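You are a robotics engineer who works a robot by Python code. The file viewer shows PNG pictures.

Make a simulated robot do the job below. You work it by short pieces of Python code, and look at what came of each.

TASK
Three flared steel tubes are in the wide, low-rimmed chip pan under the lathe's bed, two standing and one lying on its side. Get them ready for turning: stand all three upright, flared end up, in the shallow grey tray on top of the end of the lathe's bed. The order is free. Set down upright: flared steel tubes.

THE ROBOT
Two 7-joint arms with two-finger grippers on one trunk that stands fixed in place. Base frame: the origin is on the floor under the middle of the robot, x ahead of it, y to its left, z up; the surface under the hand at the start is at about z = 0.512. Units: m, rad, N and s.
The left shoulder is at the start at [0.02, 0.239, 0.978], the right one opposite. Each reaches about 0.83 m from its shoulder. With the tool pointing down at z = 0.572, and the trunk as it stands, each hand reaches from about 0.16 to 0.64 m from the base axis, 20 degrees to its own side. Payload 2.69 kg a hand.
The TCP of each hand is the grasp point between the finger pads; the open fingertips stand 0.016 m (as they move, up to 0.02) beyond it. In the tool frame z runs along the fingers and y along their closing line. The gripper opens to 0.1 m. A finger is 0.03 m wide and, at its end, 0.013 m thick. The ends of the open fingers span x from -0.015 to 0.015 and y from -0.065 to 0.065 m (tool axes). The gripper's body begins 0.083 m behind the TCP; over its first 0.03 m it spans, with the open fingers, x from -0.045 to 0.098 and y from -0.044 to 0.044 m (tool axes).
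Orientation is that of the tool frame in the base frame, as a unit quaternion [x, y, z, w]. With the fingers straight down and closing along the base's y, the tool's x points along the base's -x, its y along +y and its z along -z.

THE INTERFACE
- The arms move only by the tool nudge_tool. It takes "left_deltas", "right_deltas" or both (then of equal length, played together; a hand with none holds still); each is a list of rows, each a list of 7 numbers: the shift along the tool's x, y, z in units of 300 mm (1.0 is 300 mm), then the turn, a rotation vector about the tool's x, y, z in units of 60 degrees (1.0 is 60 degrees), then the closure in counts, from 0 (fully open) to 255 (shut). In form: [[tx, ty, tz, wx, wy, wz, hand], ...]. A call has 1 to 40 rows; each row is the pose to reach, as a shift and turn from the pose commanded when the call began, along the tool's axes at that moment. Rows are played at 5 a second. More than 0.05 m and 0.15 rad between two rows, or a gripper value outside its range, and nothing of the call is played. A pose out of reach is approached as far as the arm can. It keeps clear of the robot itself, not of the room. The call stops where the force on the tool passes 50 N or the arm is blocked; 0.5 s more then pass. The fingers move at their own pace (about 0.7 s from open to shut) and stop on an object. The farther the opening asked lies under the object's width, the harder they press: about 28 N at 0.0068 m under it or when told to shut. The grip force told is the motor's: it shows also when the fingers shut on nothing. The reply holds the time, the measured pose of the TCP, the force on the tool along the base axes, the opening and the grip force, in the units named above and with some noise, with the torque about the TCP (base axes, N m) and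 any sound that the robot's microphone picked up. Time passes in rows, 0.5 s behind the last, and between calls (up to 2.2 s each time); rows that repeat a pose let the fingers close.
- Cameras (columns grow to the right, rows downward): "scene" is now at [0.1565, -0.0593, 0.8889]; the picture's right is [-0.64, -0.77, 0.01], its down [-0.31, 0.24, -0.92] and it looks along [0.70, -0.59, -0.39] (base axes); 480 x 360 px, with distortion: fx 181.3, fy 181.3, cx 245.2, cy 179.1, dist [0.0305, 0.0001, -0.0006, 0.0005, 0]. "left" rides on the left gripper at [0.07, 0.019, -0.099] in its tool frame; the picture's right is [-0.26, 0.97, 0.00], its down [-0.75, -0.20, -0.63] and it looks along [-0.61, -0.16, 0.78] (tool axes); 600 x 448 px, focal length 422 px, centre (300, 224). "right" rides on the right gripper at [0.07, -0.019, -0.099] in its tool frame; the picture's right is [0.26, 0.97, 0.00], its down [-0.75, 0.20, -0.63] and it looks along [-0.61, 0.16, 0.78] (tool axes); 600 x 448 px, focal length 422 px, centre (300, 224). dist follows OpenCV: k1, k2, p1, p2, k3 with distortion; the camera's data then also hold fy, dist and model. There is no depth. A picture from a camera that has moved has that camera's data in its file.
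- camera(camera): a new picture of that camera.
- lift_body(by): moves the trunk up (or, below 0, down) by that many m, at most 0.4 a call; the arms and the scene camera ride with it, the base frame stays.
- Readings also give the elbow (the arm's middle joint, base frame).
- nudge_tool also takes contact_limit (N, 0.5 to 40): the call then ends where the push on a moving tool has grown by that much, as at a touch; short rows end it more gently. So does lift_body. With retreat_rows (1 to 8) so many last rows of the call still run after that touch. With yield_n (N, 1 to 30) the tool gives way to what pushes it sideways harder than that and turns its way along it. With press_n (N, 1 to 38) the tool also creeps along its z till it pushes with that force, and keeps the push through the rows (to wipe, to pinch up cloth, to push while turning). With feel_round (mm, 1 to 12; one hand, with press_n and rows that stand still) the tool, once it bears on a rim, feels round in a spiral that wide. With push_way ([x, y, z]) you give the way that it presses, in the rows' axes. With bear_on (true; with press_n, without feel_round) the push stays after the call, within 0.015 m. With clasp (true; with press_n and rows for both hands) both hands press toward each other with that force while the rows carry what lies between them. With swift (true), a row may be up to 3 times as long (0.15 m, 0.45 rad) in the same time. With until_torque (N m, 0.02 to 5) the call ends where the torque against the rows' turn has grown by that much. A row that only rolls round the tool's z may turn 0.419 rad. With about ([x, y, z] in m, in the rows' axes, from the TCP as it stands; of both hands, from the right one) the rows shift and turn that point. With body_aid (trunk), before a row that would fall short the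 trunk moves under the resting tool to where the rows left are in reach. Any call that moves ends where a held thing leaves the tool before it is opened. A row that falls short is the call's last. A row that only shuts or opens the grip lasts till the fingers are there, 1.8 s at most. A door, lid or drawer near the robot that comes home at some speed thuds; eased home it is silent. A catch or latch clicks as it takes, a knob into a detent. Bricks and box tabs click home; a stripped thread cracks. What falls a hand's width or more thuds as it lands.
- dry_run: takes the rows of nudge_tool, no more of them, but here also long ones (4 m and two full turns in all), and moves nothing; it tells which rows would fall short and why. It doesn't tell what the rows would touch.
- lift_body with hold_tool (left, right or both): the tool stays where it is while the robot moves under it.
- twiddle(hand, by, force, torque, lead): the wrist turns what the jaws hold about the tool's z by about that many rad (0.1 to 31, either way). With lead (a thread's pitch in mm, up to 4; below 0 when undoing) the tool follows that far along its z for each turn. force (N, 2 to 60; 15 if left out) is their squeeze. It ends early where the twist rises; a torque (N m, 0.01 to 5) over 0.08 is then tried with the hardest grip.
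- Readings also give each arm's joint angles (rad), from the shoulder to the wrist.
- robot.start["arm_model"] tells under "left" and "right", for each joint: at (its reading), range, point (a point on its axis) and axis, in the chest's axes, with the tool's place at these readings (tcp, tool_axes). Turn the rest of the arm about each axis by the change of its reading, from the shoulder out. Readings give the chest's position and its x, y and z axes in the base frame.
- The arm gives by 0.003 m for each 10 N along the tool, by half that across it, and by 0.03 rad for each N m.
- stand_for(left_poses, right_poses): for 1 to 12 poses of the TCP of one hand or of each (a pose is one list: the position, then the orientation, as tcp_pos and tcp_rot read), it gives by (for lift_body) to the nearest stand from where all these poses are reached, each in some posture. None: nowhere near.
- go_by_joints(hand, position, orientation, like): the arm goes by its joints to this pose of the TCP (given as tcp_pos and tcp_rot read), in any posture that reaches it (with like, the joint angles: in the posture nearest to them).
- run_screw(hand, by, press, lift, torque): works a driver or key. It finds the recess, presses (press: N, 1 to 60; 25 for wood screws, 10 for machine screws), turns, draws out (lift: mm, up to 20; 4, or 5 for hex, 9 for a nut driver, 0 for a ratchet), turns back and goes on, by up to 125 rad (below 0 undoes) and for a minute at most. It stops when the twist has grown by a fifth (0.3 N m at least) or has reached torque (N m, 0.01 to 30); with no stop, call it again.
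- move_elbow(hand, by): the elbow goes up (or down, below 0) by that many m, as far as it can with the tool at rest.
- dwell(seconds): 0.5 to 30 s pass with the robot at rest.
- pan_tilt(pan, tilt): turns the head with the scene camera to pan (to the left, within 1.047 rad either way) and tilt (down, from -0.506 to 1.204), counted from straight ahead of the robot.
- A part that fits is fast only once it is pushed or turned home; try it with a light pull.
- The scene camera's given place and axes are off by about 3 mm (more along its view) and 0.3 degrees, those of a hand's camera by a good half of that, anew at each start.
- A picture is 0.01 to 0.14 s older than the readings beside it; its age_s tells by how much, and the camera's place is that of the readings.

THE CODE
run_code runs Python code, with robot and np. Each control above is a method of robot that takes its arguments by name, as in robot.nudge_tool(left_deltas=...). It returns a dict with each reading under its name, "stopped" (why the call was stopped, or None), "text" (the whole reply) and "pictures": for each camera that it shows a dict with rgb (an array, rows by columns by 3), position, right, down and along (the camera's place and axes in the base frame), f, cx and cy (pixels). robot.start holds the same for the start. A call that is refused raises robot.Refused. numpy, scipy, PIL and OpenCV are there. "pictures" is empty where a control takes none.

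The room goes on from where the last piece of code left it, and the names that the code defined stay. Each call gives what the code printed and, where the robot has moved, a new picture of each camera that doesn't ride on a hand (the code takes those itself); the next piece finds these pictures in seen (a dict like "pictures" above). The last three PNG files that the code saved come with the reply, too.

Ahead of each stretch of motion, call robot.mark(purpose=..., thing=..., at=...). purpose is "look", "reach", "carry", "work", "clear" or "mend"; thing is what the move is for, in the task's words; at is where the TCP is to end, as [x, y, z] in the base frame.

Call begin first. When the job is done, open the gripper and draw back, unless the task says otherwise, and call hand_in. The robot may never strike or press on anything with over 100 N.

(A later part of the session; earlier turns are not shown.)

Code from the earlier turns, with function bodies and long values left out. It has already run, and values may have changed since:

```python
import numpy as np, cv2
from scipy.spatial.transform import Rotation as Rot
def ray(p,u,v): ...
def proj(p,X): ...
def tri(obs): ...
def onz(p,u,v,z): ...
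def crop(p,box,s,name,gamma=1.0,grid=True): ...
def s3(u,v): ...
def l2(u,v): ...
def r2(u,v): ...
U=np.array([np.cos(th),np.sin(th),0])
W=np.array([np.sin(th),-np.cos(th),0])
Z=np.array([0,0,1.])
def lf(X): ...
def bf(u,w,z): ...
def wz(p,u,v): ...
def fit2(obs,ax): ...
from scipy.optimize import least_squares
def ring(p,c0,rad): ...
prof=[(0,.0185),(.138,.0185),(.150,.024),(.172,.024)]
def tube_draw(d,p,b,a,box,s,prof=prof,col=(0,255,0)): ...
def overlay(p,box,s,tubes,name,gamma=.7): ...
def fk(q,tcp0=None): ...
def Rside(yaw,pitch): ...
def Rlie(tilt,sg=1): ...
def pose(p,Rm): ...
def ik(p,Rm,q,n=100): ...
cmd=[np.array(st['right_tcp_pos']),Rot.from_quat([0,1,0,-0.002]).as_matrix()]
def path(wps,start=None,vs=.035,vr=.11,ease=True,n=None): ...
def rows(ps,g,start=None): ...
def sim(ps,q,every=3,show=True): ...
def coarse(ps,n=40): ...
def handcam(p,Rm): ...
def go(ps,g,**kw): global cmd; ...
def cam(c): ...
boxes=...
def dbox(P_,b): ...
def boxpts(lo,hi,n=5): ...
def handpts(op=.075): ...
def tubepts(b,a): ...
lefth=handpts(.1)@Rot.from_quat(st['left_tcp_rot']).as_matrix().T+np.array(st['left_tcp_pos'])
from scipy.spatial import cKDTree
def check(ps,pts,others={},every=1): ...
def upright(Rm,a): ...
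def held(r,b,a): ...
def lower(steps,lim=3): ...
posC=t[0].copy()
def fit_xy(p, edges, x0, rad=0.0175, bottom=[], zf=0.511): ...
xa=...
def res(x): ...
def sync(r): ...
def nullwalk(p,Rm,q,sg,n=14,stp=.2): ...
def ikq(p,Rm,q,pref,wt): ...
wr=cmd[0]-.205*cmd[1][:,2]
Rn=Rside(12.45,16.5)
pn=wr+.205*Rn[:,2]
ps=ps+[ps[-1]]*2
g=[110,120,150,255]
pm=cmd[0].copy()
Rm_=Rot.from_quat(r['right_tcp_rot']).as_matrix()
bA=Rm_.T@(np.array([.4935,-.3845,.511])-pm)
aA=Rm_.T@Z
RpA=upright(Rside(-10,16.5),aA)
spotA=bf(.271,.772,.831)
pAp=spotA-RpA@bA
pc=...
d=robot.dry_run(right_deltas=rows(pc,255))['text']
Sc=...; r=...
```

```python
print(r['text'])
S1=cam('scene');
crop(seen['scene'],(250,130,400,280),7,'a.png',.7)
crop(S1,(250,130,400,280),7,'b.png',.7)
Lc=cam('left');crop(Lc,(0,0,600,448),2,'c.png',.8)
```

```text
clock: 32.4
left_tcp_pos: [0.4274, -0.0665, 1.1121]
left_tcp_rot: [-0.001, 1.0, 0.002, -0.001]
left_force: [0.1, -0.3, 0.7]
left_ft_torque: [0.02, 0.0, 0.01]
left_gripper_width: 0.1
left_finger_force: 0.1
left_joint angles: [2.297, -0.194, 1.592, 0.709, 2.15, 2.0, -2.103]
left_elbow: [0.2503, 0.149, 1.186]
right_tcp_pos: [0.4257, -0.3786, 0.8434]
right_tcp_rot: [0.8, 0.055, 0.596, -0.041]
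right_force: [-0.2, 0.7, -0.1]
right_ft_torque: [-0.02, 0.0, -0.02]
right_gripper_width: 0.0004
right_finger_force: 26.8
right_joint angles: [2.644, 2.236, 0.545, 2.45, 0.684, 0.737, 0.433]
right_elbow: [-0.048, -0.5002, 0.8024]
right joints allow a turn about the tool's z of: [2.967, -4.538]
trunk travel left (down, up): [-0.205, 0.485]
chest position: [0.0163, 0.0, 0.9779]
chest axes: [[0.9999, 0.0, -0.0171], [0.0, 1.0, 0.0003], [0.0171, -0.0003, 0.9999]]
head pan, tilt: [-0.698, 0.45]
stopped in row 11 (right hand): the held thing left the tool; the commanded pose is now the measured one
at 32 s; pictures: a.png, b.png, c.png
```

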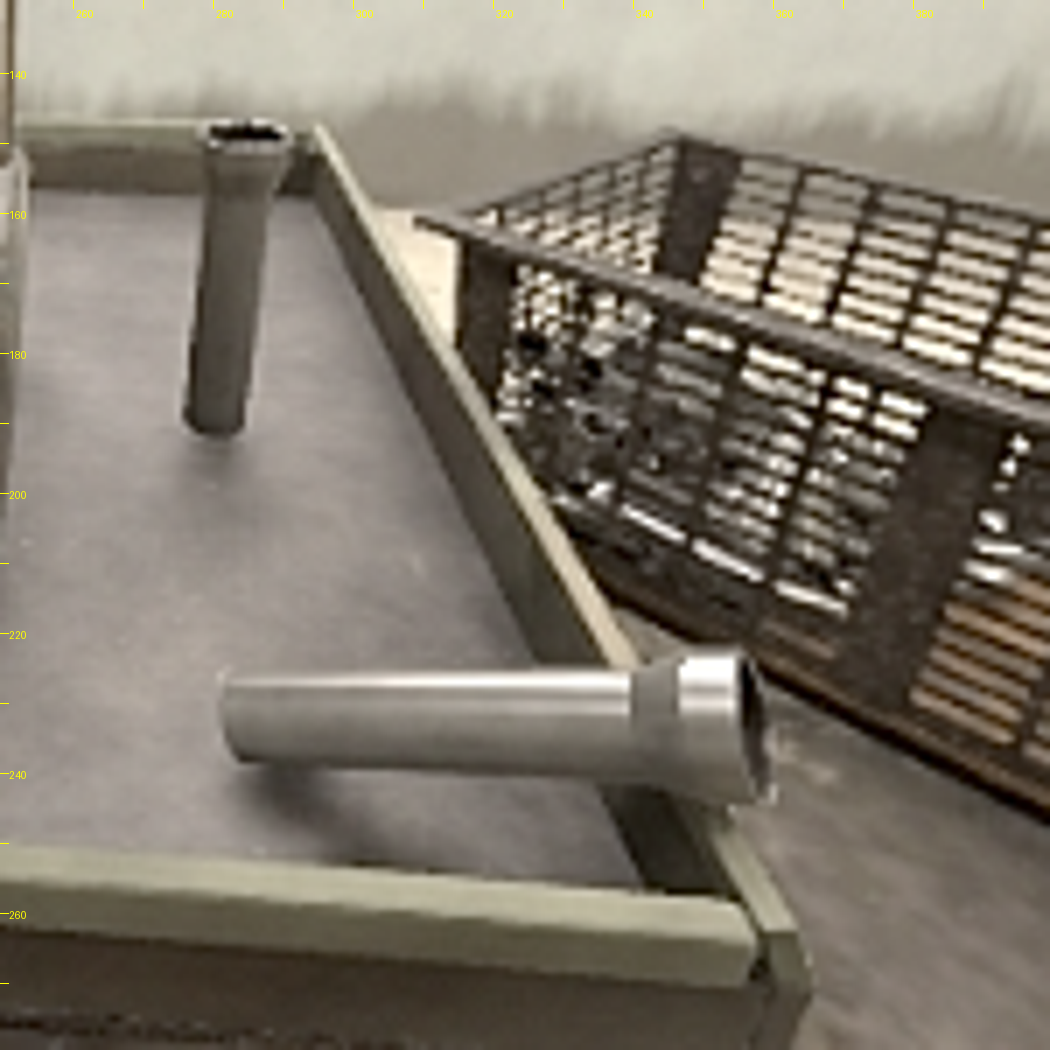

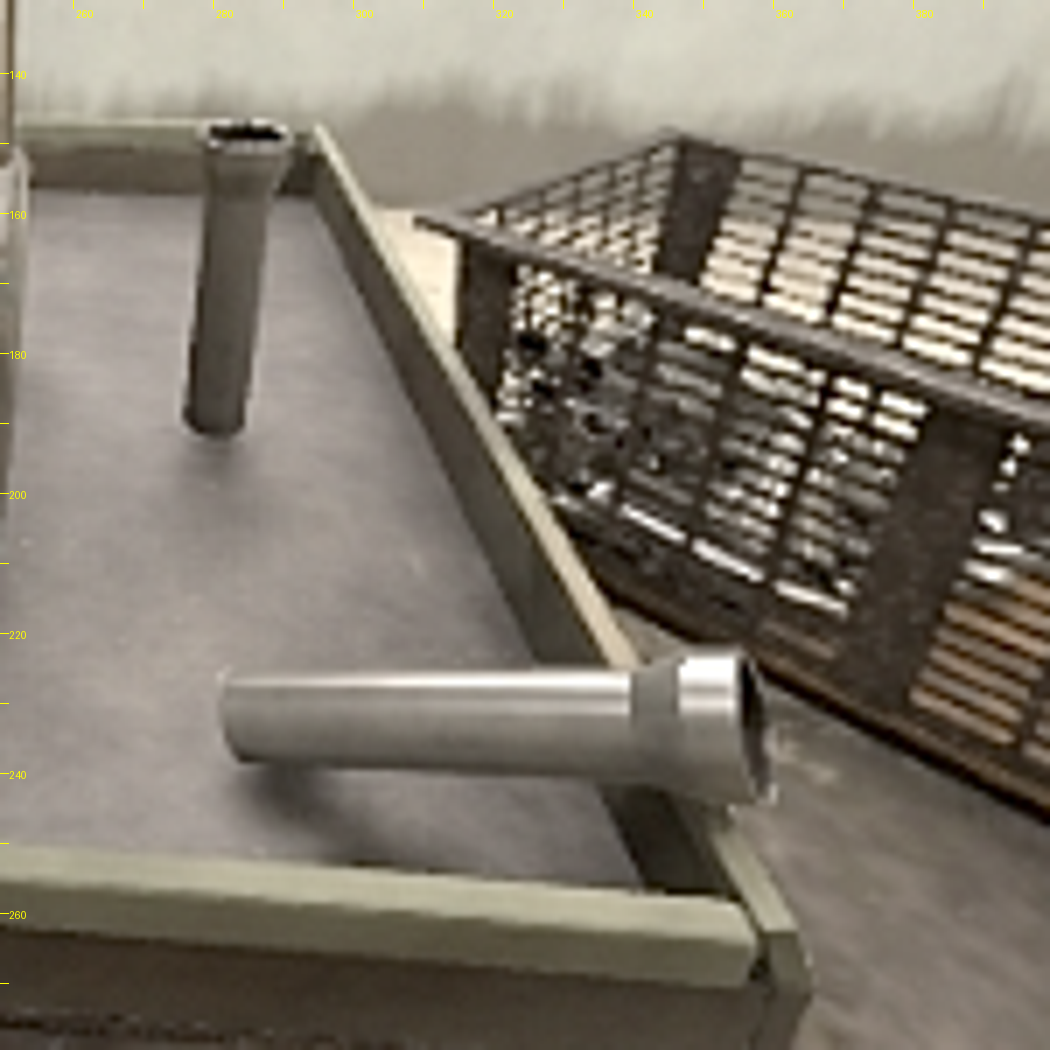

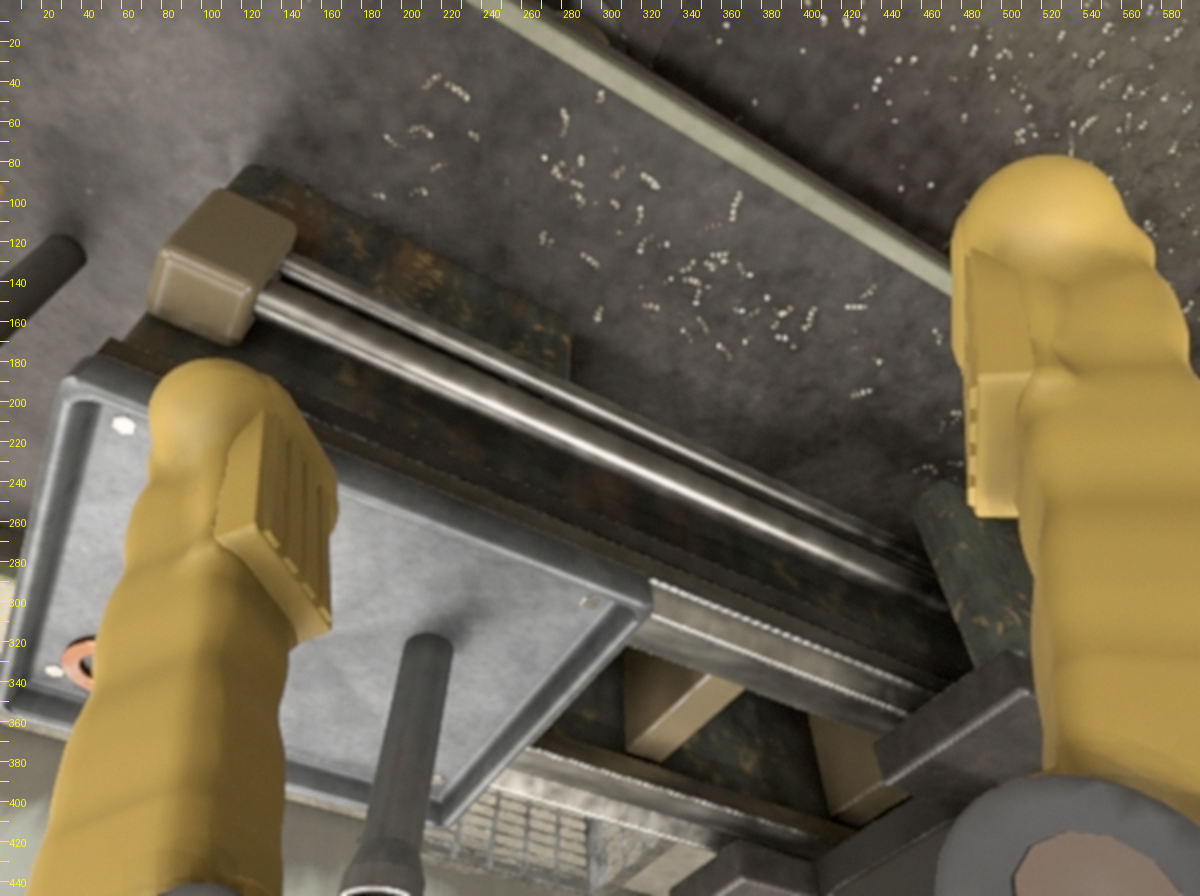

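```python
print(robot.camera(camera='scene').get('clock'))
prof[:]=[(0,.0175),(.142,.0175),(.156,.0235),(.174,.0235)]
# scene-camera bias from known things
print('B',proj(S1,np.array([[.5625,-.597,.511],[.5625,-.597,.685]])))
print('rim',lf(onz(S1,355,258,.5625)),lf(onz(S1,336,224.5,.5625)),lf(onz(S1,340,224,.5625)),lf(onz(S1,294,147.5,.5625)))
top=[(283,225.6),(300,225.3),(320,225.0),(338,224.7)];bot=[(285,238.2),(300,239.0),(320,240.1),(338,241.3)]
def unpack(x):
    b=bf(x[0],x[1],x[2]);a=bf(-np.cos(x[4])*np.cos(x[3]),-np.cos(x[4])*np.sin(x[3]),np.sin(x[4]));return b,a
def circ(c,a,rad):
    e1=np.cross(a,Z);e1/=np.linalg.norm(e1);e2=np.cross(a,e1);t=np.linspace(0,2*np.pi,200)[:,None];return c+rad*(np.cos(t)*e1+np.sin(t)*e2)
def res(x):
    b,a=unpack(x);out=[]
    for u,v in top+bot:
        o,d=ray(S1,u,v);n=np.cross(d,a);n/=np.linalg.norm(n);out.append((abs(n@(b-o))-.0175)*1000)
    c0=proj(S1,circ(b,a,.0175));c1=proj(S1,circ(b+.174*a,a,.0235))
    for u,v in[(280.8,229),(281.5,234)]:out.append(2.5*np.min(np.hypot(c0[:,0]-u,c0[:,1]-v)))
    for u,v in[(355,222.3),(359.5,242),(358.3,231),(354.7,232)]:out.append(2.5*np.min(np.hypot(c1[:,0]-u,c1[:,1]-v)))
    out.append((b[2]-.0175*np.cos(x[4])-.511)*1500)
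    return out
f=least_squares(res,[.0,.56,.528,.3,.3],diff_step=1e-3,x_scale=[.01,.01,.01,.1,.1]);print(f.x,np.degrees(f.x[3:]),np.round(f.fun,1))
bL,aL=unpack(f.x)
for h in (0,.09,.1,.142,.156,.174):print(h,lf(bL+h*aL))
overlay(S1,(260,200,380,280),9,[(bL,aL)],'a.png')
```

```text
None
B [[280.2765 188.9543]
 [284.8623 148.3454]]
rim [-0.1399  0.4465  0.5625] [-0.1379  0.5519  0.5625] [-0.1491  0.5552  0.5625] [-0.1302  1.2565  0.5625]
[-0.0062  0.5482  0.5269  0.4515  0.4384] [25.8716 25.1175] [-0.8 -0.2  0.3  0.9 -0.7 -0.3  0.1  0.9  1.   0.5  0.1  0.2  0.1  0.2
  0.1]
0 [-0.0062  0.5482  0.5269]
0.09 [-0.0796  0.5126  0.5651]
0.1 [-0.0877  0.5087  0.5693]
0.142 [-0.1219  0.4921  0.5872]
0.156 [-0.1333  0.4865  0.5931]
0.174 [-0.148   0.4794  0.6008]
at 32 s; pictures: a.png
```

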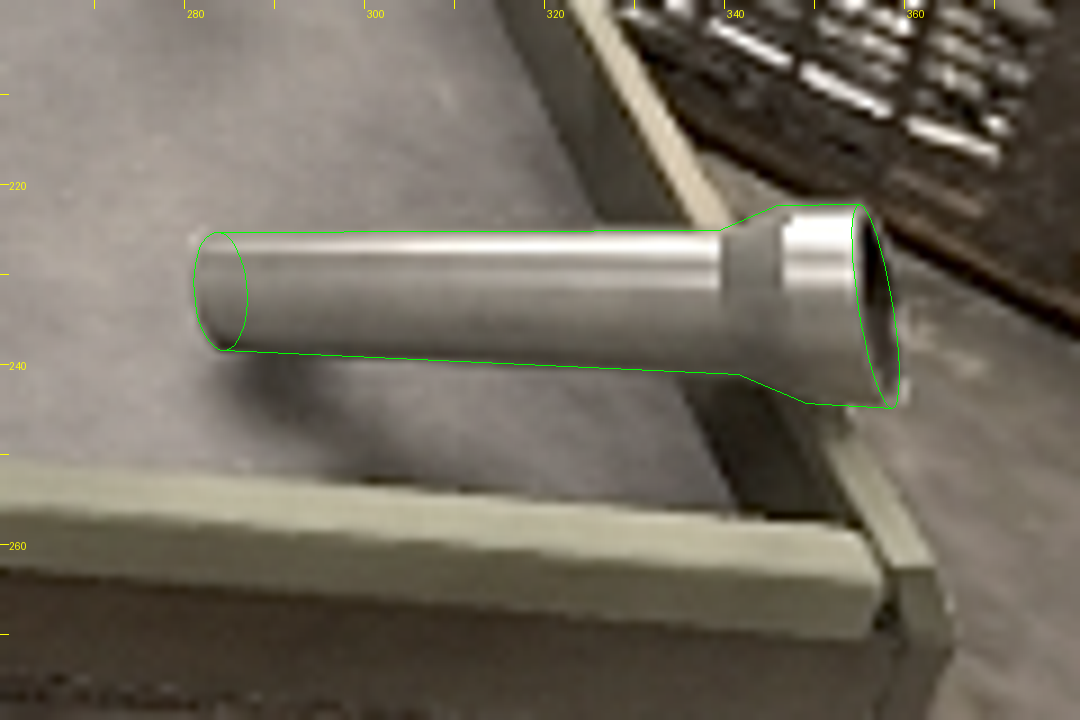

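```python
print(robot.camera(camera='scene')['text'])
for A_,B_ in((Sc,S1),(seen['scene'],S1)):
    print(np.abs(A_['rgb'][215:250,275:365].astype(float)-B_['rgb'][215:250,275:365]).mean(),A_['age_s'],B_['age_s'])
def gap(b,a):
    # least height of the tube's skin over the right rim's top
    hs=np.linspace(.12,.174,28);rs=np.interp(hs,[p[0] for p in prof],[p[1] for p in prof])
    Q=np.vstack([circ(b+h*a,a,rr) for h,rr in zip(hs,rs)]);u=Q@U
    dz=Q[:,2]-.5625;du=np.maximum(u+.138,0)+np.maximum(-.15-u,0)
    return np.min(np.where(du>0,np.hypot(du,np.maximum(dz,0)),dz))
def res2(x):return res(x)+[gap(*unpack(x))*1000]
f2=least_squares(res2,f.x,diff_step=1e-3,x_scale=[.01,.01,.01,.1,.1]);print(f2.x,np.degrees(f2.x[3:]),np.round(f2.fun,1),gap(bL,aL))
b2,a2=unpack(f2.x)
for h in (0,.09,.1,.142,.156,.174):print(h,lf(b2+h*a2))
overlay(Sc,(260,200,380,280),9,[(b2,a2)],'a.png')
```

```text
taken
0.894074074074074 0.036 0.036
0.8855026455026455 0.036 0.036
[-0.0053  0.5491  0.5264  0.3896  0.3936] [22.3206 22.5494] [-1.1 -0.3  0.6  1.3 -0.4 -0.   0.4  1.2  1.   0.4  0.9  1.5  2.1  2.5
 -1.1  2. ] 0.00919669100735987
0 [-0.0053  0.5491  0.5264]
0.09 [-0.0822  0.5175  0.5609]
0.1 [-0.0907  0.514   0.5647]
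0.142 [-0.1266  0.4992  0.5809]
0.156 [-0.1386  0.4943  0.5862]
0.174 [-0.1539  0.488   0.5931]
at 32 s; pictures: a.png
```

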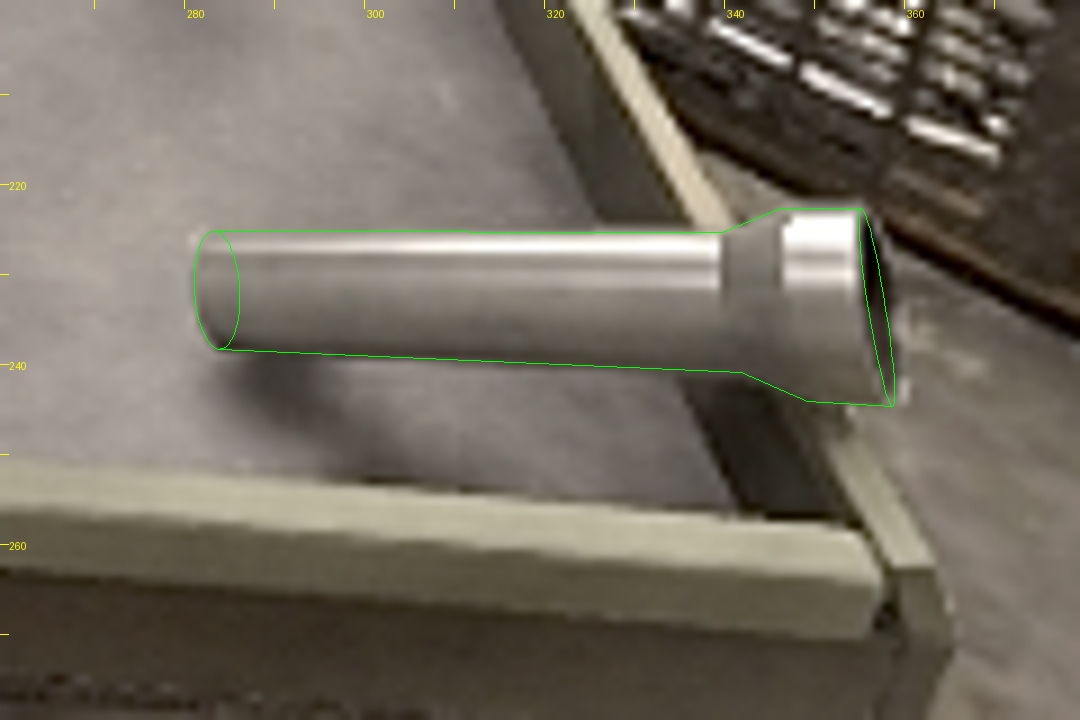

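```python
robot.mark(purpose='mend',thing='fallen flared steel tube',at=list(map(float,cmd[0])))
rr_=robot.dwell(seconds=1.0);print(rr_['text'])
S2=cam('scene');overlay(S2,(240,130,400,290),7,[(b2,a2)],'a.png')
```

```text
clock: 33.4
left_tcp_pos: [0.4275, -0.0661, 1.1121]
left_tcp_rot: [-0.001, 1.0, 0.002, -0.001]
left_force: [-0.7, -0.6, -0.2]
left_mean force: [0.09, 0.14, 0.08]
left_ft_torque: [-0.03, 0.0, -0.01]
left_gripper_width: 0.1
left_finger_force: 0.1
left_joint angles: [2.297, -0.192, 1.592, 0.71, 2.15, 2.0, -2.101]
left_elbow: [0.2503, 0.149, 1.186]
right_tcp_pos: [0.4257, -0.377, 0.8415]
right_tcp_rot: [0.801, 0.055, 0.595, -0.041]
right_force: [0.0, -0.1, 0.3]
right_mean force: [-0.25, 0.0, 0.05]
right_ft_torque: [0.01, -0.01, -0.01]
right_gripper_width: 0.0004
right_finger_force: 26.4
right_joint angles: [2.642, 2.238, 0.545, 2.45, 0.684, 0.737, 0.431]
right_elbow: [-0.047, -0.5023, 0.7984]
trunk travel left (down, up): [-0.205, 0.485]
chest position: [0.0164, 0.0001, 0.978]
chest axes: [[0.9999, 0.0, -0.0172], [0.0, 1.0, 0.0001], [0.0172, -0.0001, 0.9999]]
head pan, tilt: [-0.698, 0.45]
at 33 s; pictures: scene, a.png
```

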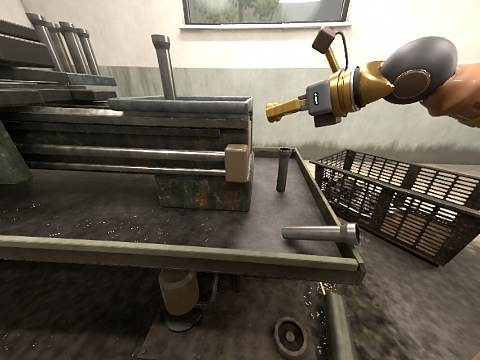

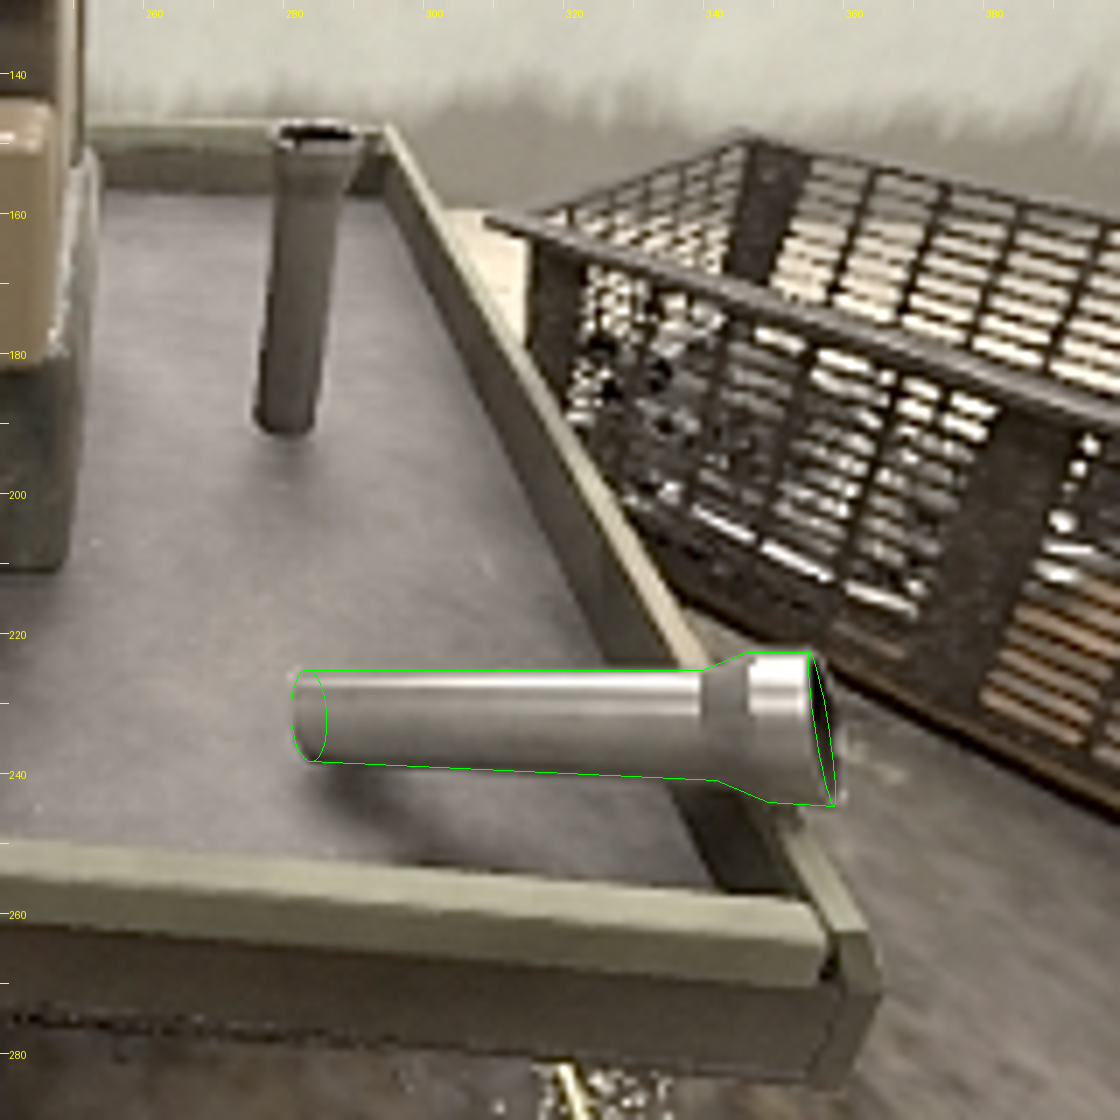

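```python
cmd[0]=np.array(rr_['right_tcp_pos']);cmd[1]=Rot.from_quat(rr_['right_tcp_rot']).as_matrix()
qn=np.array(rr_['right_joint angles'])
bL=(bL+b2)/2;aL=(aL+a2);aL/=np.linalg.norm(aL)
def Rtube(a,gam,off=8):
    dn=-Z+a*(a@Z);dn/=np.linalg.norm(dn)
    sd=np.cross(a,dn);sd*=np.sign(sd@W)
    g,o=np.radians([gam,off]);n=dn*np.cos(g)+sd*np.sin(g)
    z=n*np.cos(o)-a*np.sin(o);x=a*np.cos(o)+n*np.sin(o)
    return np.stack([x,np.cross(z,x),z],1)
pL=bL+.095*aL
for gam in (0,20,35,50):
    RL=Rtube(aL,gam);pre=pL-.11*RL[:,2]
    print('--- gam',gam,'turn',np.degrees(Rot.from_matrix(cmd[1].T@RL).magnitude()),'z',lf(RL[:,2]))
    pa=path([(pre,RL),(pL,RL)])
    q=sim(pa,qn,4)
    check([(pL,RL)],handpts(.065))
    print(robot.dry_run(right_deltas=rows(pa,90))['text'][:260])
```

```text
--- gam 0 turn 168.896365492897 z [-0.2493 -0.1114 -0.962 ]
0 [0.04 0.57 0.84] q [2.66 2.26 0.53 2.46 0.65 0.77 0.46] el [-0.37  0.33  0.8 ] wr [-0.12  0.45  0.9 ] 
4 [0.04 0.57 0.84] q [2.73 2.   0.29 2.48 0.19 1.01 1.27] el [-0.37  0.39  0.85] wr [-0.08  0.43  0.9 ] ERR 0.022
8 [0.03 0.56 0.83] q [ 2.56  0.64 -0.01  2.48  0.29  1.25  3.  ] el [-0.15  0.45  1.17] wr [-0.02  0.41  0.91] ERR 0.028
12 [0.02 0.56 0.81] q [2.47 0.84 0.29 2.51 0.71 1.48 3.  ] el [-0.19  0.48  1.13] wr [0.01 0.39 0.93] 
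16 [0.   0.55 0.79] q [2.09 1.09 0.82 2.38 0.96 1.74 3.  ] el [-0.22  0.5   1.04] wr [0.04 0.41 0.93] 
20 [-0.02  0.54  0.75] q [1.12 1.21 1.93 2.23 1.   1.99 3.  ] el [-0.25  0.5   0.92] wr [0.04 0.46 0.93] ERR 0.008
24 [-0.04  0.53  0.71] q [0.61 1.16 2.5  2.   1.09 1.99 3.  ] el [-0.27  0.47  0.87] wr [0.02 0.54 0.9 ] ERR 0.041
28 [-0.06  0.52  0.65] q [0.5  1.18 2.5  1.71 1.29 1.81 3.  ] el [-0.28  0.46  0.86] wr [-0.02  0.61  0.83] ERR 0.074
32 [-0.09  0.51  0.57] q [0.34 1.08 2.5  1.62 1.15 1.68 3.  ] el [-0.28  0.45  0.83] wr [-0.03  0.59  0.75] ERR 0.062
0 [-0.085  0.513  0.565] {'rimF': 0.018, 'rimR': 0.012, 'floor': 0.033}
right hand would fall short: row 6, 7, 8, 9, 10, 11, 12, 13, 22, 23, 24, 25, 26, 27, 28, 29, 30, 31, 32, 33 (row 6: joint 4 at its end (1 is at the shoulder); short by 0.003 m and 0.105 rad; another posture of the arm reaches the last pose; with body_aid the r
--- gam 20 turn 153.14039107264244 z [-0.3654  0.2077 -0.9074]
0 [0.04 0.57 0.84] q [2.65 2.26 0.54 2.47 0.65 0.76 0.46] el [-0.37  0.33  0.8 ] wr [-0.12  0.45  0.9 ] 
4 [0.03 0.55 0.84] q [2.57 2.03 0.38 2.49 0.09 0.9  1.33] el [-0.38  0.37  0.85] wr [-0.09  0.43  0.89] ERR 0.032
8 [0.01 0.54 0.82] q [ 2.97  2.09 -0.1   2.49 -0.14  1.41  1.67] el [-0.34  0.39  0.81] wr [-0.04  0.4   0.86] ERR 0.055
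12 [-0.    0.53  0.8 ] q [ 2.97  2.09 -0.14  2.49 -0.13  1.62  2.01] el [-0.34  0.39  0.81] wr [-0.04  0.4   0.86] ERR 0.068
16 [-0.02  0.52  0.77] q [ 2.97  2.37 -0.06  2.49 -0.16  1.62  2.06] el [-0.31  0.34  0.74] wr [-0.03  0.39  0.85] ERR 0.112
20 [-0.03  0.5   0.73] q [ 2.97  2.35 -0.01  2.49  0.07  1.62  2.34] el [-0.31  0.35  0.75] wr [-0.04  0.4   0.86] ERR 0.181
24 [-0.04  0.49  0.68] q [ 2.97  2.57 -0.01  2.11  0.09  1.62  2.7 ] el [-0.28  0.31  0.71] wr [-0.03  0.46  0.76] ERR 0.164
28 [-0.08  0.51  0.59] q [ 2.97  2.37 -0.07  1.92  0.42  1.62  2.83] el [-0.31  0.35  0.74] wr [-0.05  0.5   0.73] ERR 0.098
30 [-0.09  0.51  0.57] q [ 2.97  2.37 -0.08  1.89  0.41  1.62  2.83] el [-0.31  0.34  0.74] wr [-0.06  0.51  0.72] ERR 0.084
0 [-0.085  0.513  0.565] {'rimF': 0.019, 'rimR': 0.018, 'floor': 0.018}
right hand would fall short: row 5, 6, 7, 8, 9, 10, 11, 12, 13, 14, 15, 16, 17, 18, 19, 20, 21, 22, 23, 24, 25, 26, 27, 28, 29, 30, 31 (row 5: joint 4 at its end (1 is at the shoulder); short by 0.008 m and 0.122 rad; another posture of the arm reaches the las
--- gam 35 turn 141.52653537752292 z [-0.4149  0.4367 -0.7982]
0 [0.04 0.57 0.84] q [2.65 2.27 0.54 2.47 0.65 0.76 0.45] el [-0.37  0.33  0.8 ] wr [-0.12  0.45  0.9 ] 
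4 [0.02 0.54 0.84] q [ 2.44  2.05  0.42  2.51 -0.07  0.82  1.43] el [-0.4   0.36  0.86] wr [-0.1   0.42  0.87] ERR 0.042
8 [-0.    0.51  0.82] q [ 2.97  2.14 -0.31  2.51 -0.47  1.44  1.8 ] el [-0.33  0.38  0.79] wr [-0.04  0.36  0.82] ERR 0.070
12 [-0.02  0.49  0.79] q [ 2.97  2.57 -0.34  2.51 -0.74  1.69  1.76] el [-0.28  0.3   0.7 ] wr [0.   0.32 0.81] ERR 0.058
16 [-0.03  0.47  0.75] q [ 2.97  2.57 -0.29  2.51 -0.6   1.83  2.05] el [-0.28  0.3   0.7 ] wr [-0.    0.33  0.82] ERR 0.058
20 [-0.04  0.47  0.7 ] q [ 2.97  2.57 -0.23  2.34 -0.37  1.83  2.49] el [-0.28  0.3   0.7 ] wr [0.   0.37 0.78] ERR 0.097
24 [-0.05  0.47  0.63] q [ 2.97  2.57 -0.21  2.17 -0.13  1.83  2.87] el [-0.28  0.3   0.7 ] wr [0.   0.4  0.74] ERR 0.086
28 [-0.09  0.51  0.57] q [ 2.97  2.57 -0.18  2.09 -0.11  1.93  2.85] el [-0.28  0.3   0.7 ] wr [-0.    0.42  0.73] ERR 0.004
0 [-0.085  0.513  0.565] {'rimF': 0.012, 'rimR': 0.026, 'floor': 0.01}
right hand would fall short: row 4, 5, 6, 7, 8, 9, 10, 11, 12, 13, 14, 15, 16, 17, 18, 19, 20, 21, 22, 23, 24, 25, 26, 27, 28, 29 (row 4: joint 4 at its end (1 is at the shoulder); short by 0.011 m and 0.105 rad; another posture of the arm reaches the last pos
--- gam 50 turn 130.19785612129755 z [-0.4282  0.6395 -0.6385]
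0 [0.04 0.56 0.84] q [2.64 2.27 0.54 2.47 0.65 0.76 0.45] el [-0.37  0.33  0.79] wr [-0.12  0.44  0.9 ] 
4 [0.01 0.52 0.83] q [ 2.34  2.08  0.4   2.47 -0.32  0.7   1.61] el [-0.41  0.34  0.86] wr [-0.12  0.41  0.84] ERR 0.062
8 [-0.01  0.48  0.81] q [ 2.97  2.07 -0.63  2.47 -0.84  1.52  2.07] el [-0.34  0.39  0.81] wr [-0.05  0.32  0.77] ERR 0.081
12 [-0.03  0.46  0.76] q [ 2.97  2.48 -0.63  2.47 -1.    1.8   2.  ] el [-0.29  0.31  0.71] wr [0.   0.27 0.77] ERR 0.054
16 [-0.03  0.45  0.71] q [ 2.94  2.57 -0.57  2.47 -0.9   1.97  2.26] el [-0.28  0.29  0.7 ] wr [0.01 0.27 0.78] ERR 0.021
20 [-0.04  0.44  0.65] q [ 2.88  2.57 -0.44  2.38 -0.62  1.97  2.71] el [-0.29  0.28  0.7 ] wr [0.   0.31 0.75] ERR 0.048
24 [-0.08  0.5   0.58] q [ 2.96  2.57 -0.37  2.13 -0.43  1.95  2.88] el [-0.28  0.3   0.7 ] wr [0.01 0.37 0.71] 
26 [-0.09  0.51  0.57] q [ 2.94  2.55 -0.34  2.07 -0.4   1.87  2.9 ] el [-0.28  0.3   0.71] wr [0.   0.38 0.7 ] 
0 [-0.085  0.513  0.565] {'rimF': 0.001, 'rimR': 0.028, 'floor': 0.004}
right hand would fall short: row 3, 4, 5, 6, 7, 8, 9, 10, 11, 12, 13, 14, 15, 16, 17, 18, 19, 20, 21, 22, 23, 24, 25, 26, 27 (row 3: joint 4 at its end (1 is at the shoulder); short by 0.007 m and 0.052 rad; another posture of the arm reaches the last pose; wi
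at 33 s; pictures: scene
```

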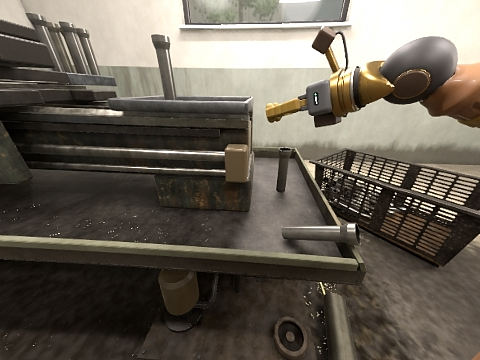

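```python
def rows(ps,g,start=None):
    start=cmd if start is None else start
    g=np.broadcast_to(g,len(ps));out=[];prev=np.zeros(3)
    for (p,Rm),gi in zip(ps,g):
        v=Rot.from_matrix(start[1].T@Rm).as_rotvec();n=np.linalg.norm(v)
        if n>1e-6:
            v2=v*(1-2*np.pi/n)
            if np.linalg.norm(v2-prev)<np.linalg.norm(v-prev):v=v2
        prev=v
        out.append([*map(float,start[1].T@(p-start[0])/.3),*map(float,v/np.radians(60)),float(round(gi))])
    return out
def longway(R0,R1,t):
    v=Rot.from_matrix(R0.T@R1).as_rotvec();n=np.linalg.norm(v)
    if v[2]>0:v=v*(1-2*np.pi/n)
    return R0@Rot.from_rotvec(v*t).as_matrix()
for gam in (0,10,-10):
    RL=Rtube(aL,gam);pre=pL-.11*RL[:,2]
    print('--- gam',gam)
    pa=path([(bf(.02,.565,.86),longway(cmd[1],RL,.4)),(bf(-.02,.54,.78),longway(cmd[1],RL,.8)),(pre,RL),(pL,RL)],vr=.12)
    q=sim(pa,qn,3)
    print(len(pa),robot.dry_run(right_deltas=rows(pa,90))['text'][:300])
```

```text
--- gam 0
0 [0.04 0.57 0.84] q [2.61 2.22 0.57 2.44 0.72 0.71 0.4 ] el [-0.38  0.33  0.81] wr [-0.12  0.45  0.9 ] 
3 [0.04 0.57 0.85] q [ 2.26  2.02  0.84  2.32  1.24  0.4  -0.1 ] el [-0.41  0.35  0.89] wr [-0.14  0.49  0.91] 
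6 [0.03 0.57 0.86] q [ 2.27  1.96  0.9   2.15  2.03  0.57 -1.06] el [-0.4   0.37  0.9 ] wr [-0.16  0.54  0.93] 
9 [0.03 0.57 0.86] q [ 2.42  1.88  0.82  1.97  2.26  0.89 -1.48] el [-0.39  0.39  0.91] wr [-0.16  0.59  0.94] 
12 [0.02 0.56 0.86] q [ 2.48  1.72  0.74  1.81  2.39  1.13 -1.81] el [-0.37  0.43  0.94] wr [-0.15  0.63  0.97] 
15 [0.01 0.56 0.85] q [ 2.47  1.55  0.67  1.7   2.45  1.3  -2.12] el [-0.34  0.45  0.98] wr [-0.12  0.65  0.98] 
18 [0.   0.55 0.83] q [ 2.42  1.41  0.64  1.66  2.41  1.41 -2.38] el [-0.32  0.47  1.01] wr [-0.09  0.66  0.98] 
21 [-0.01  0.54  0.8 ] q [ 2.36  1.32  0.62  1.69  2.28  1.45 -2.6 ] el [-0.29  0.48  1.03] wr [-0.05  0.64  0.97] 
24 [-0.03  0.54  0.76] q [ 2.32  1.25  0.59  1.79  2.09  1.44 -2.75] el [-0.28  0.48  1.04] wr [-0.02  0.61  0.95] 
27 [-0.05  0.53  0.7 ] q [ 2.23  1.2   0.52  1.92  1.81  1.32 -2.85] el [-0.26  0.49  1.04] wr [-0.01  0.57  0.9 ] 
30 [-0.07  0.52  0.62] q [ 2.01  1.14  0.46  1.94  1.59  1.09 -2.83] el [-0.24  0.5   1.01] wr [-0.02  0.54  0.81] 
33 [-0.09  0.51  0.57] q [ 1.85  1.09  0.45  1.87  1.54  0.95 -2.8 ] el [-0.22  0.51  0.99] wr [-0.03  0.54  0.76] 
34 every row is in reach
--- gam 10
0 [0.04 0.57 0.84] q [2.62 2.22 0.56 2.44 0.72 0.71 0.4 ] el [-0.38  0.33  0.81] wr [-0.12  0.45  0.9 ] 
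3 [0.04 0.57 0.85] q [ 2.29  2.02  0.82  2.33  1.21  0.44 -0.07] el [-0.41  0.35  0.89] wr [-0.14  0.49  0.91] 
6 [0.03 0.57 0.86] q [ 2.24  1.95  0.93  2.17  1.96  0.57 -0.96] el [-0.4   0.37  0.91] wr [-0.16  0.54  0.93] 
9 [0.03 0.57 0.86] q [ 2.36  1.86  0.88  2.    2.2   0.87 -1.38] el [-0.39  0.4   0.92] wr [-0.16  0.58  0.95] 
12 [0.02 0.57 0.86] q [ 2.42  1.71  0.82  1.85  2.32  1.11 -1.7 ] el [-0.37  0.43  0.95] wr [-0.14  0.62  0.97] 
15 [0.01 0.56 0.85] q [ 2.41  1.56  0.78  1.73  2.37  1.29 -1.98] el [-0.34  0.45  0.98] wr [-0.12  0.64  0.99] 
18 [0.   0.56 0.84] q [ 2.37  1.43  0.75  1.68  2.33  1.42 -2.23] el [-0.32  0.47  1.01] wr [-0.08  0.65  1.  ] 
21 [-0.01  0.55  0.81] q [ 2.33  1.33  0.73  1.71  2.22  1.48 -2.43] el [-0.3   0.48  1.03] wr [-0.05  0.64  0.99] 
24 [-0.02  0.54  0.78] q [ 2.3   1.27  0.7   1.8   2.04  1.49 -2.58] el [-0.28  0.48  1.04] wr [-0.02  0.61  0.98] 
27 [-0.03  0.53  0.74] q [ 2.25  1.22  0.64  1.96  1.81  1.44 -2.66] el [-0.27  0.49  1.04] wr [0.01 0.56 0.94] 
30 [-0.05  0.51  0.68] q [ 2.11  1.13  0.55  2.1   1.49  1.31 -2.64] el [-0.24  0.5   1.03] wr [0.01 0.5  0.87] 
33 [-0.08  0.51  0.59] q [ 1.87  1.08  0.5   2.    1.31  1.1  -2.59] el [-0.22  0.51  1.  ] wr [-0.01  0.5   0.78] 
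35 [-0.09  0.51  0.57] q [ 1.8   1.06  0.5   1.96  1.29  1.04 -2.58] el [-0.21  0.51  0.99] wr [-0.02  0.5   0.76] 
36 every row is in reach
--- gam -10
0 [0.04 0.57 0.84] q [2.61 2.23 0.57 2.44 0.72 0.71 0.4 ] el [-0.38  0.33  0.81] wr [-0.12  0.45  0.9 ] 
3 [0.04 0.57 0.85] q [ 2.25  2.02  0.83  2.32  1.24  0.37 -0.11] el [-0.41  0.35  0.89] wr [-0.15  0.49  0.91] 
6 [0.03 0.57 0.86] q [ 2.29  1.98  0.87  2.14  2.08  0.56 -1.12] el [-0.4   0.37  0.89] wr [-0.16  0.54  0.92] 
9 [0.02 0.57 0.86] q [ 2.46  1.91  0.77  1.96  2.3   0.89 -1.54] el [-0.39  0.39  0.9 ] wr [-0.17  0.59  0.93] 
12 [0.02 0.56 0.86] q [ 2.56  1.75  0.66  1.79  2.44  1.14 -1.87] el [-0.37  0.42  0.93] wr [-0.15  0.63  0.95] 
15 [0.01 0.56 0.85] q [ 2.56  1.56  0.55  1.68  2.53  1.3  -2.22] el [-0.34  0.45  0.98] wr [-0.13  0.66  0.96] 
18 [-0.    0.55  0.82] q [ 2.47  1.4   0.51  1.63  2.52  1.39 -2.52] el [-0.32  0.47  1.02] wr [-0.1   0.66  0.96] 
21 [-0.02  0.54  0.79] q [ 2.4   1.3   0.5   1.65  2.39  1.42 -2.75] el [-0.29  0.48  1.03] wr [-0.06  0.65  0.96] 
24 [-0.04  0.54  0.75] q [ 2.34  1.23  0.47  1.71  2.2   1.39 -2.94] el [-0.27  0.48  1.04] wr [-0.04  0.63  0.93] 
27 [-0.06  0.54  0.68] q [ 1.11  1.36  1.8   1.79  1.64  1.61 -3.  ] el [-0.3   0.48  0.94] wr [-0.03  0.6   0.87] 
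30 [-0.08  0.52  0.59] q [ 1.26  1.32  1.32  1.79  1.57  1.29 -3.  ] el [-0.28  0.48  0.94] wr [-0.05  0.57  0.78] ERR 0.002
32 [-0.09  0.51  0.57] q [ 1.29  1.3   1.21  1.77  1.57  1.21 -3.  ] el [-0.28  0.49  0.93] wr [-0.05  0.57  0.76] 
33 every row is in reach
at 33 s; pictures: scene
```

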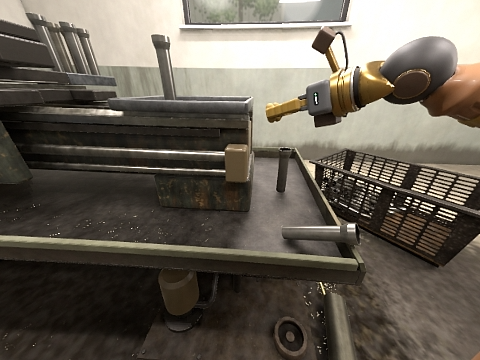

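```python
RL=Rtube(aL,8);pre=pL-.095*RL[:,2]
pa=path([(bf(.02,.565,.86),longway(cmd[1],RL,.4)),(bf(-.02,.54,.78),longway(cmd[1],RL,.8)),(pre,RL)],vr=.125)
posB=np.array([.5625,-.597,.511])
g=np.clip(np.linspace(255,-100,len(pa)),80,255)
d=robot.dry_run(right_deltas=rows(pa+path([(pL,RL)],start=(pre,RL)),80))['text'];print(len(pa),d)
def mind(ps,pts,others={}):
    m={}
    for p,Rm in ps:
        Q=pts@Rm.T+p;d={k:dbox(Q,b) for k,b in boxes.items()};d['left']=cKDTree(lefth).query(Q)[0].min()
        for k,(c,z0,z1) in others.items():
            dr=np.hypot(Q[:,0]-c[0],Q[:,1]-c[1])-.0235;dz=np.maximum(z0-Q[:,2],Q[:,2]-z1);d[k]=np.hypot(np.maximum(dr,0),np.maximum(dz,0)).min()
        for k,v in d.items():m[k]=min(m.get(k,9),round(float(v),3))
    return m
m=mind(pa,handpts(.07),{'B':(posB,.5,.69),'C':(posC,.83,1.01)});print(m)
if d.startswith('every') and min(m.values())>.025:
    robot.mark(purpose='mend',thing='fallen flared steel tube',at=list(map(float,pL)))
    r=go(pa,g)
    Rc=cam('right');overlay(Rc,(0,0,600,448),2,[(bL,aL)],'b.png',.8)
```

```text
31 every row is in reach
{'bed': 0.058, 'foot': 0.154, 'rimF': 0.069, 'rimR': 0.094, 'floor': 0.117, 'carriage': 0.535, 'trF': 0.055, 'trR': 0.055, 'block': 0.107, 'left': 0.251, 'B': 0.215, 'C': 0.321}
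stopped None | t 40.1 tcp(lathe) [-0.0561  0.5121  0.6544] err [ 0.0005 -0.0001 -0.0012] rot err [-0.0017 -0.0049  0.003 ]
F [-0.5, 0.6, 0.6] T [0.01, 0.01, 0.0] w 0.0684 grip 0.1 q [2.152, 1.045, 0.4, 2.072, 1.515, 1.164, -2.66] elbow [-0.2322  0.489   1.0493] chest [0.0165, 0.0002, 0.978]
> right joints allow a turn about the tool's z of: [5.585, -0.175]
at 40 s; pictures: scene, b.png
```

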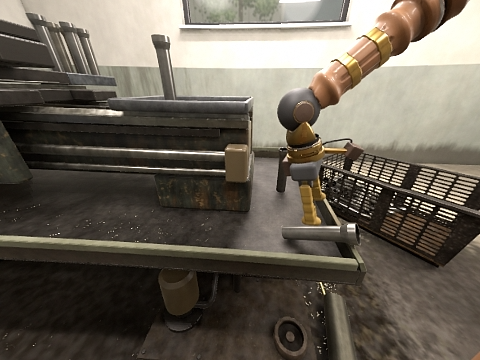

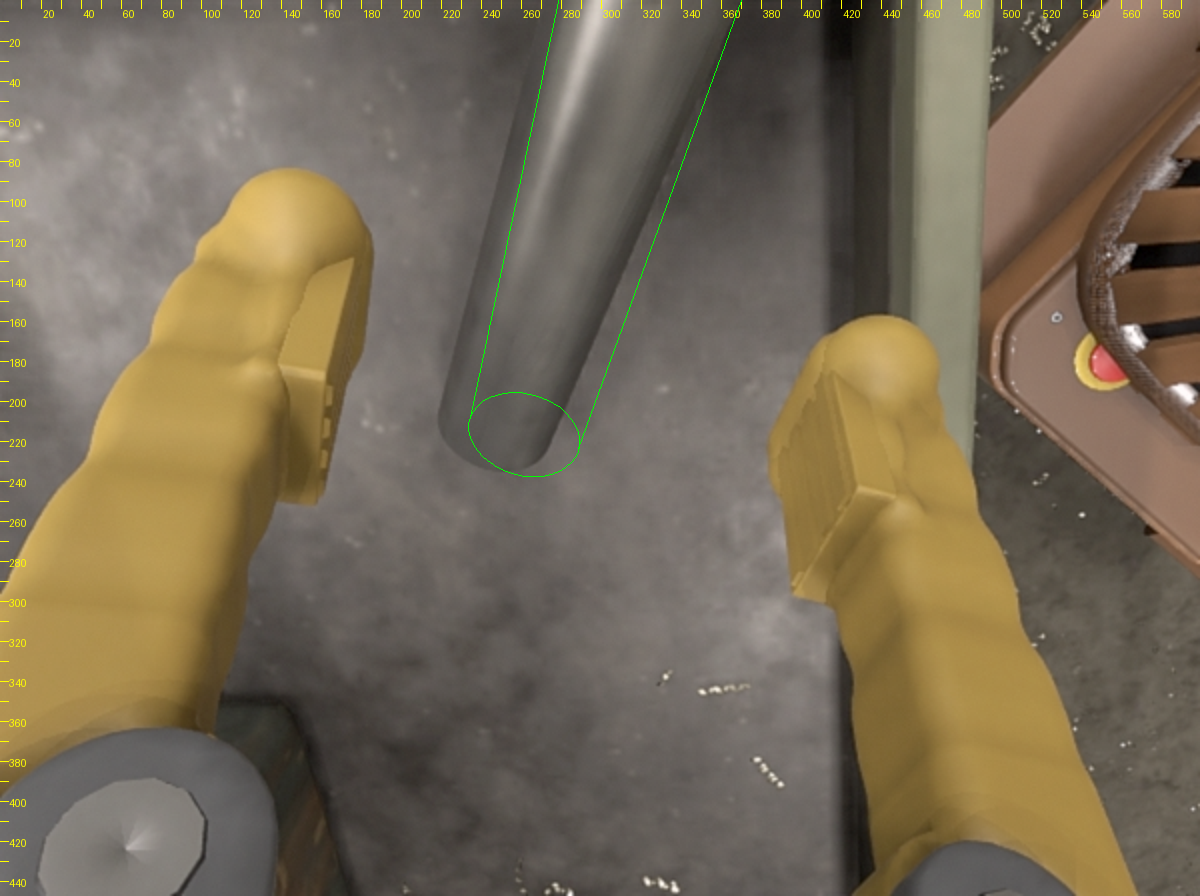

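```python
crop(Rc,(190,0,390,250),5,'a.png',.6)
from scipy.ndimage import map_coordinates,gaussian_filter
def edges(p,p0,p1,n=8,w=7):
    g=gaussian_filter(p['rgb'].astype(float).mean(2),1.0);p0,p1=np.array(p0,float),np.array(p1,float)
    t=(p1-p0)/np.linalg.norm(p1-p0);nn=np.array([t[1],-t[0]]);out=[]
    for s in np.linspace(0,1,n):
        c=p0+s*(p1-p0);k=np.linspace(-w,w,57)
        v=sum(map_coordinates(g,[c[1]+k*nn[1]+j*t[1],c[0]+k*nn[0]+j*t[0]],order=1) for j in range(-4,5))
        i=np.abs(np.gradient(v)).argmax();out.append(c+k[i]*nn)
    return np.array(out)
eL=edges(Rc,(268,8),(222,195));eR=edges(Rc,(364,8),(277,210));print(eL,eR)
```

```text
[[268.4855   8.1194]
 [266.0411  35.8489]
 [255.3427  61.548 ]
 [248.5285  88.2026]
 [241.7143 114.8571]
 [234.9001 141.5117]
 [228.0859 168.1663]
 [221.2717 194.8208]] [[365.8369   8.7911]
 [347.6681  35.176 ]
 [335.0099  63.9342]
 [328.5512  95.3626]
 [316.1226 124.2197]
 [303.9236 153.1757]
 [291.4951 182.0329]
 [279.2961 210.9889]]
at 40 s; pictures: a.png
```

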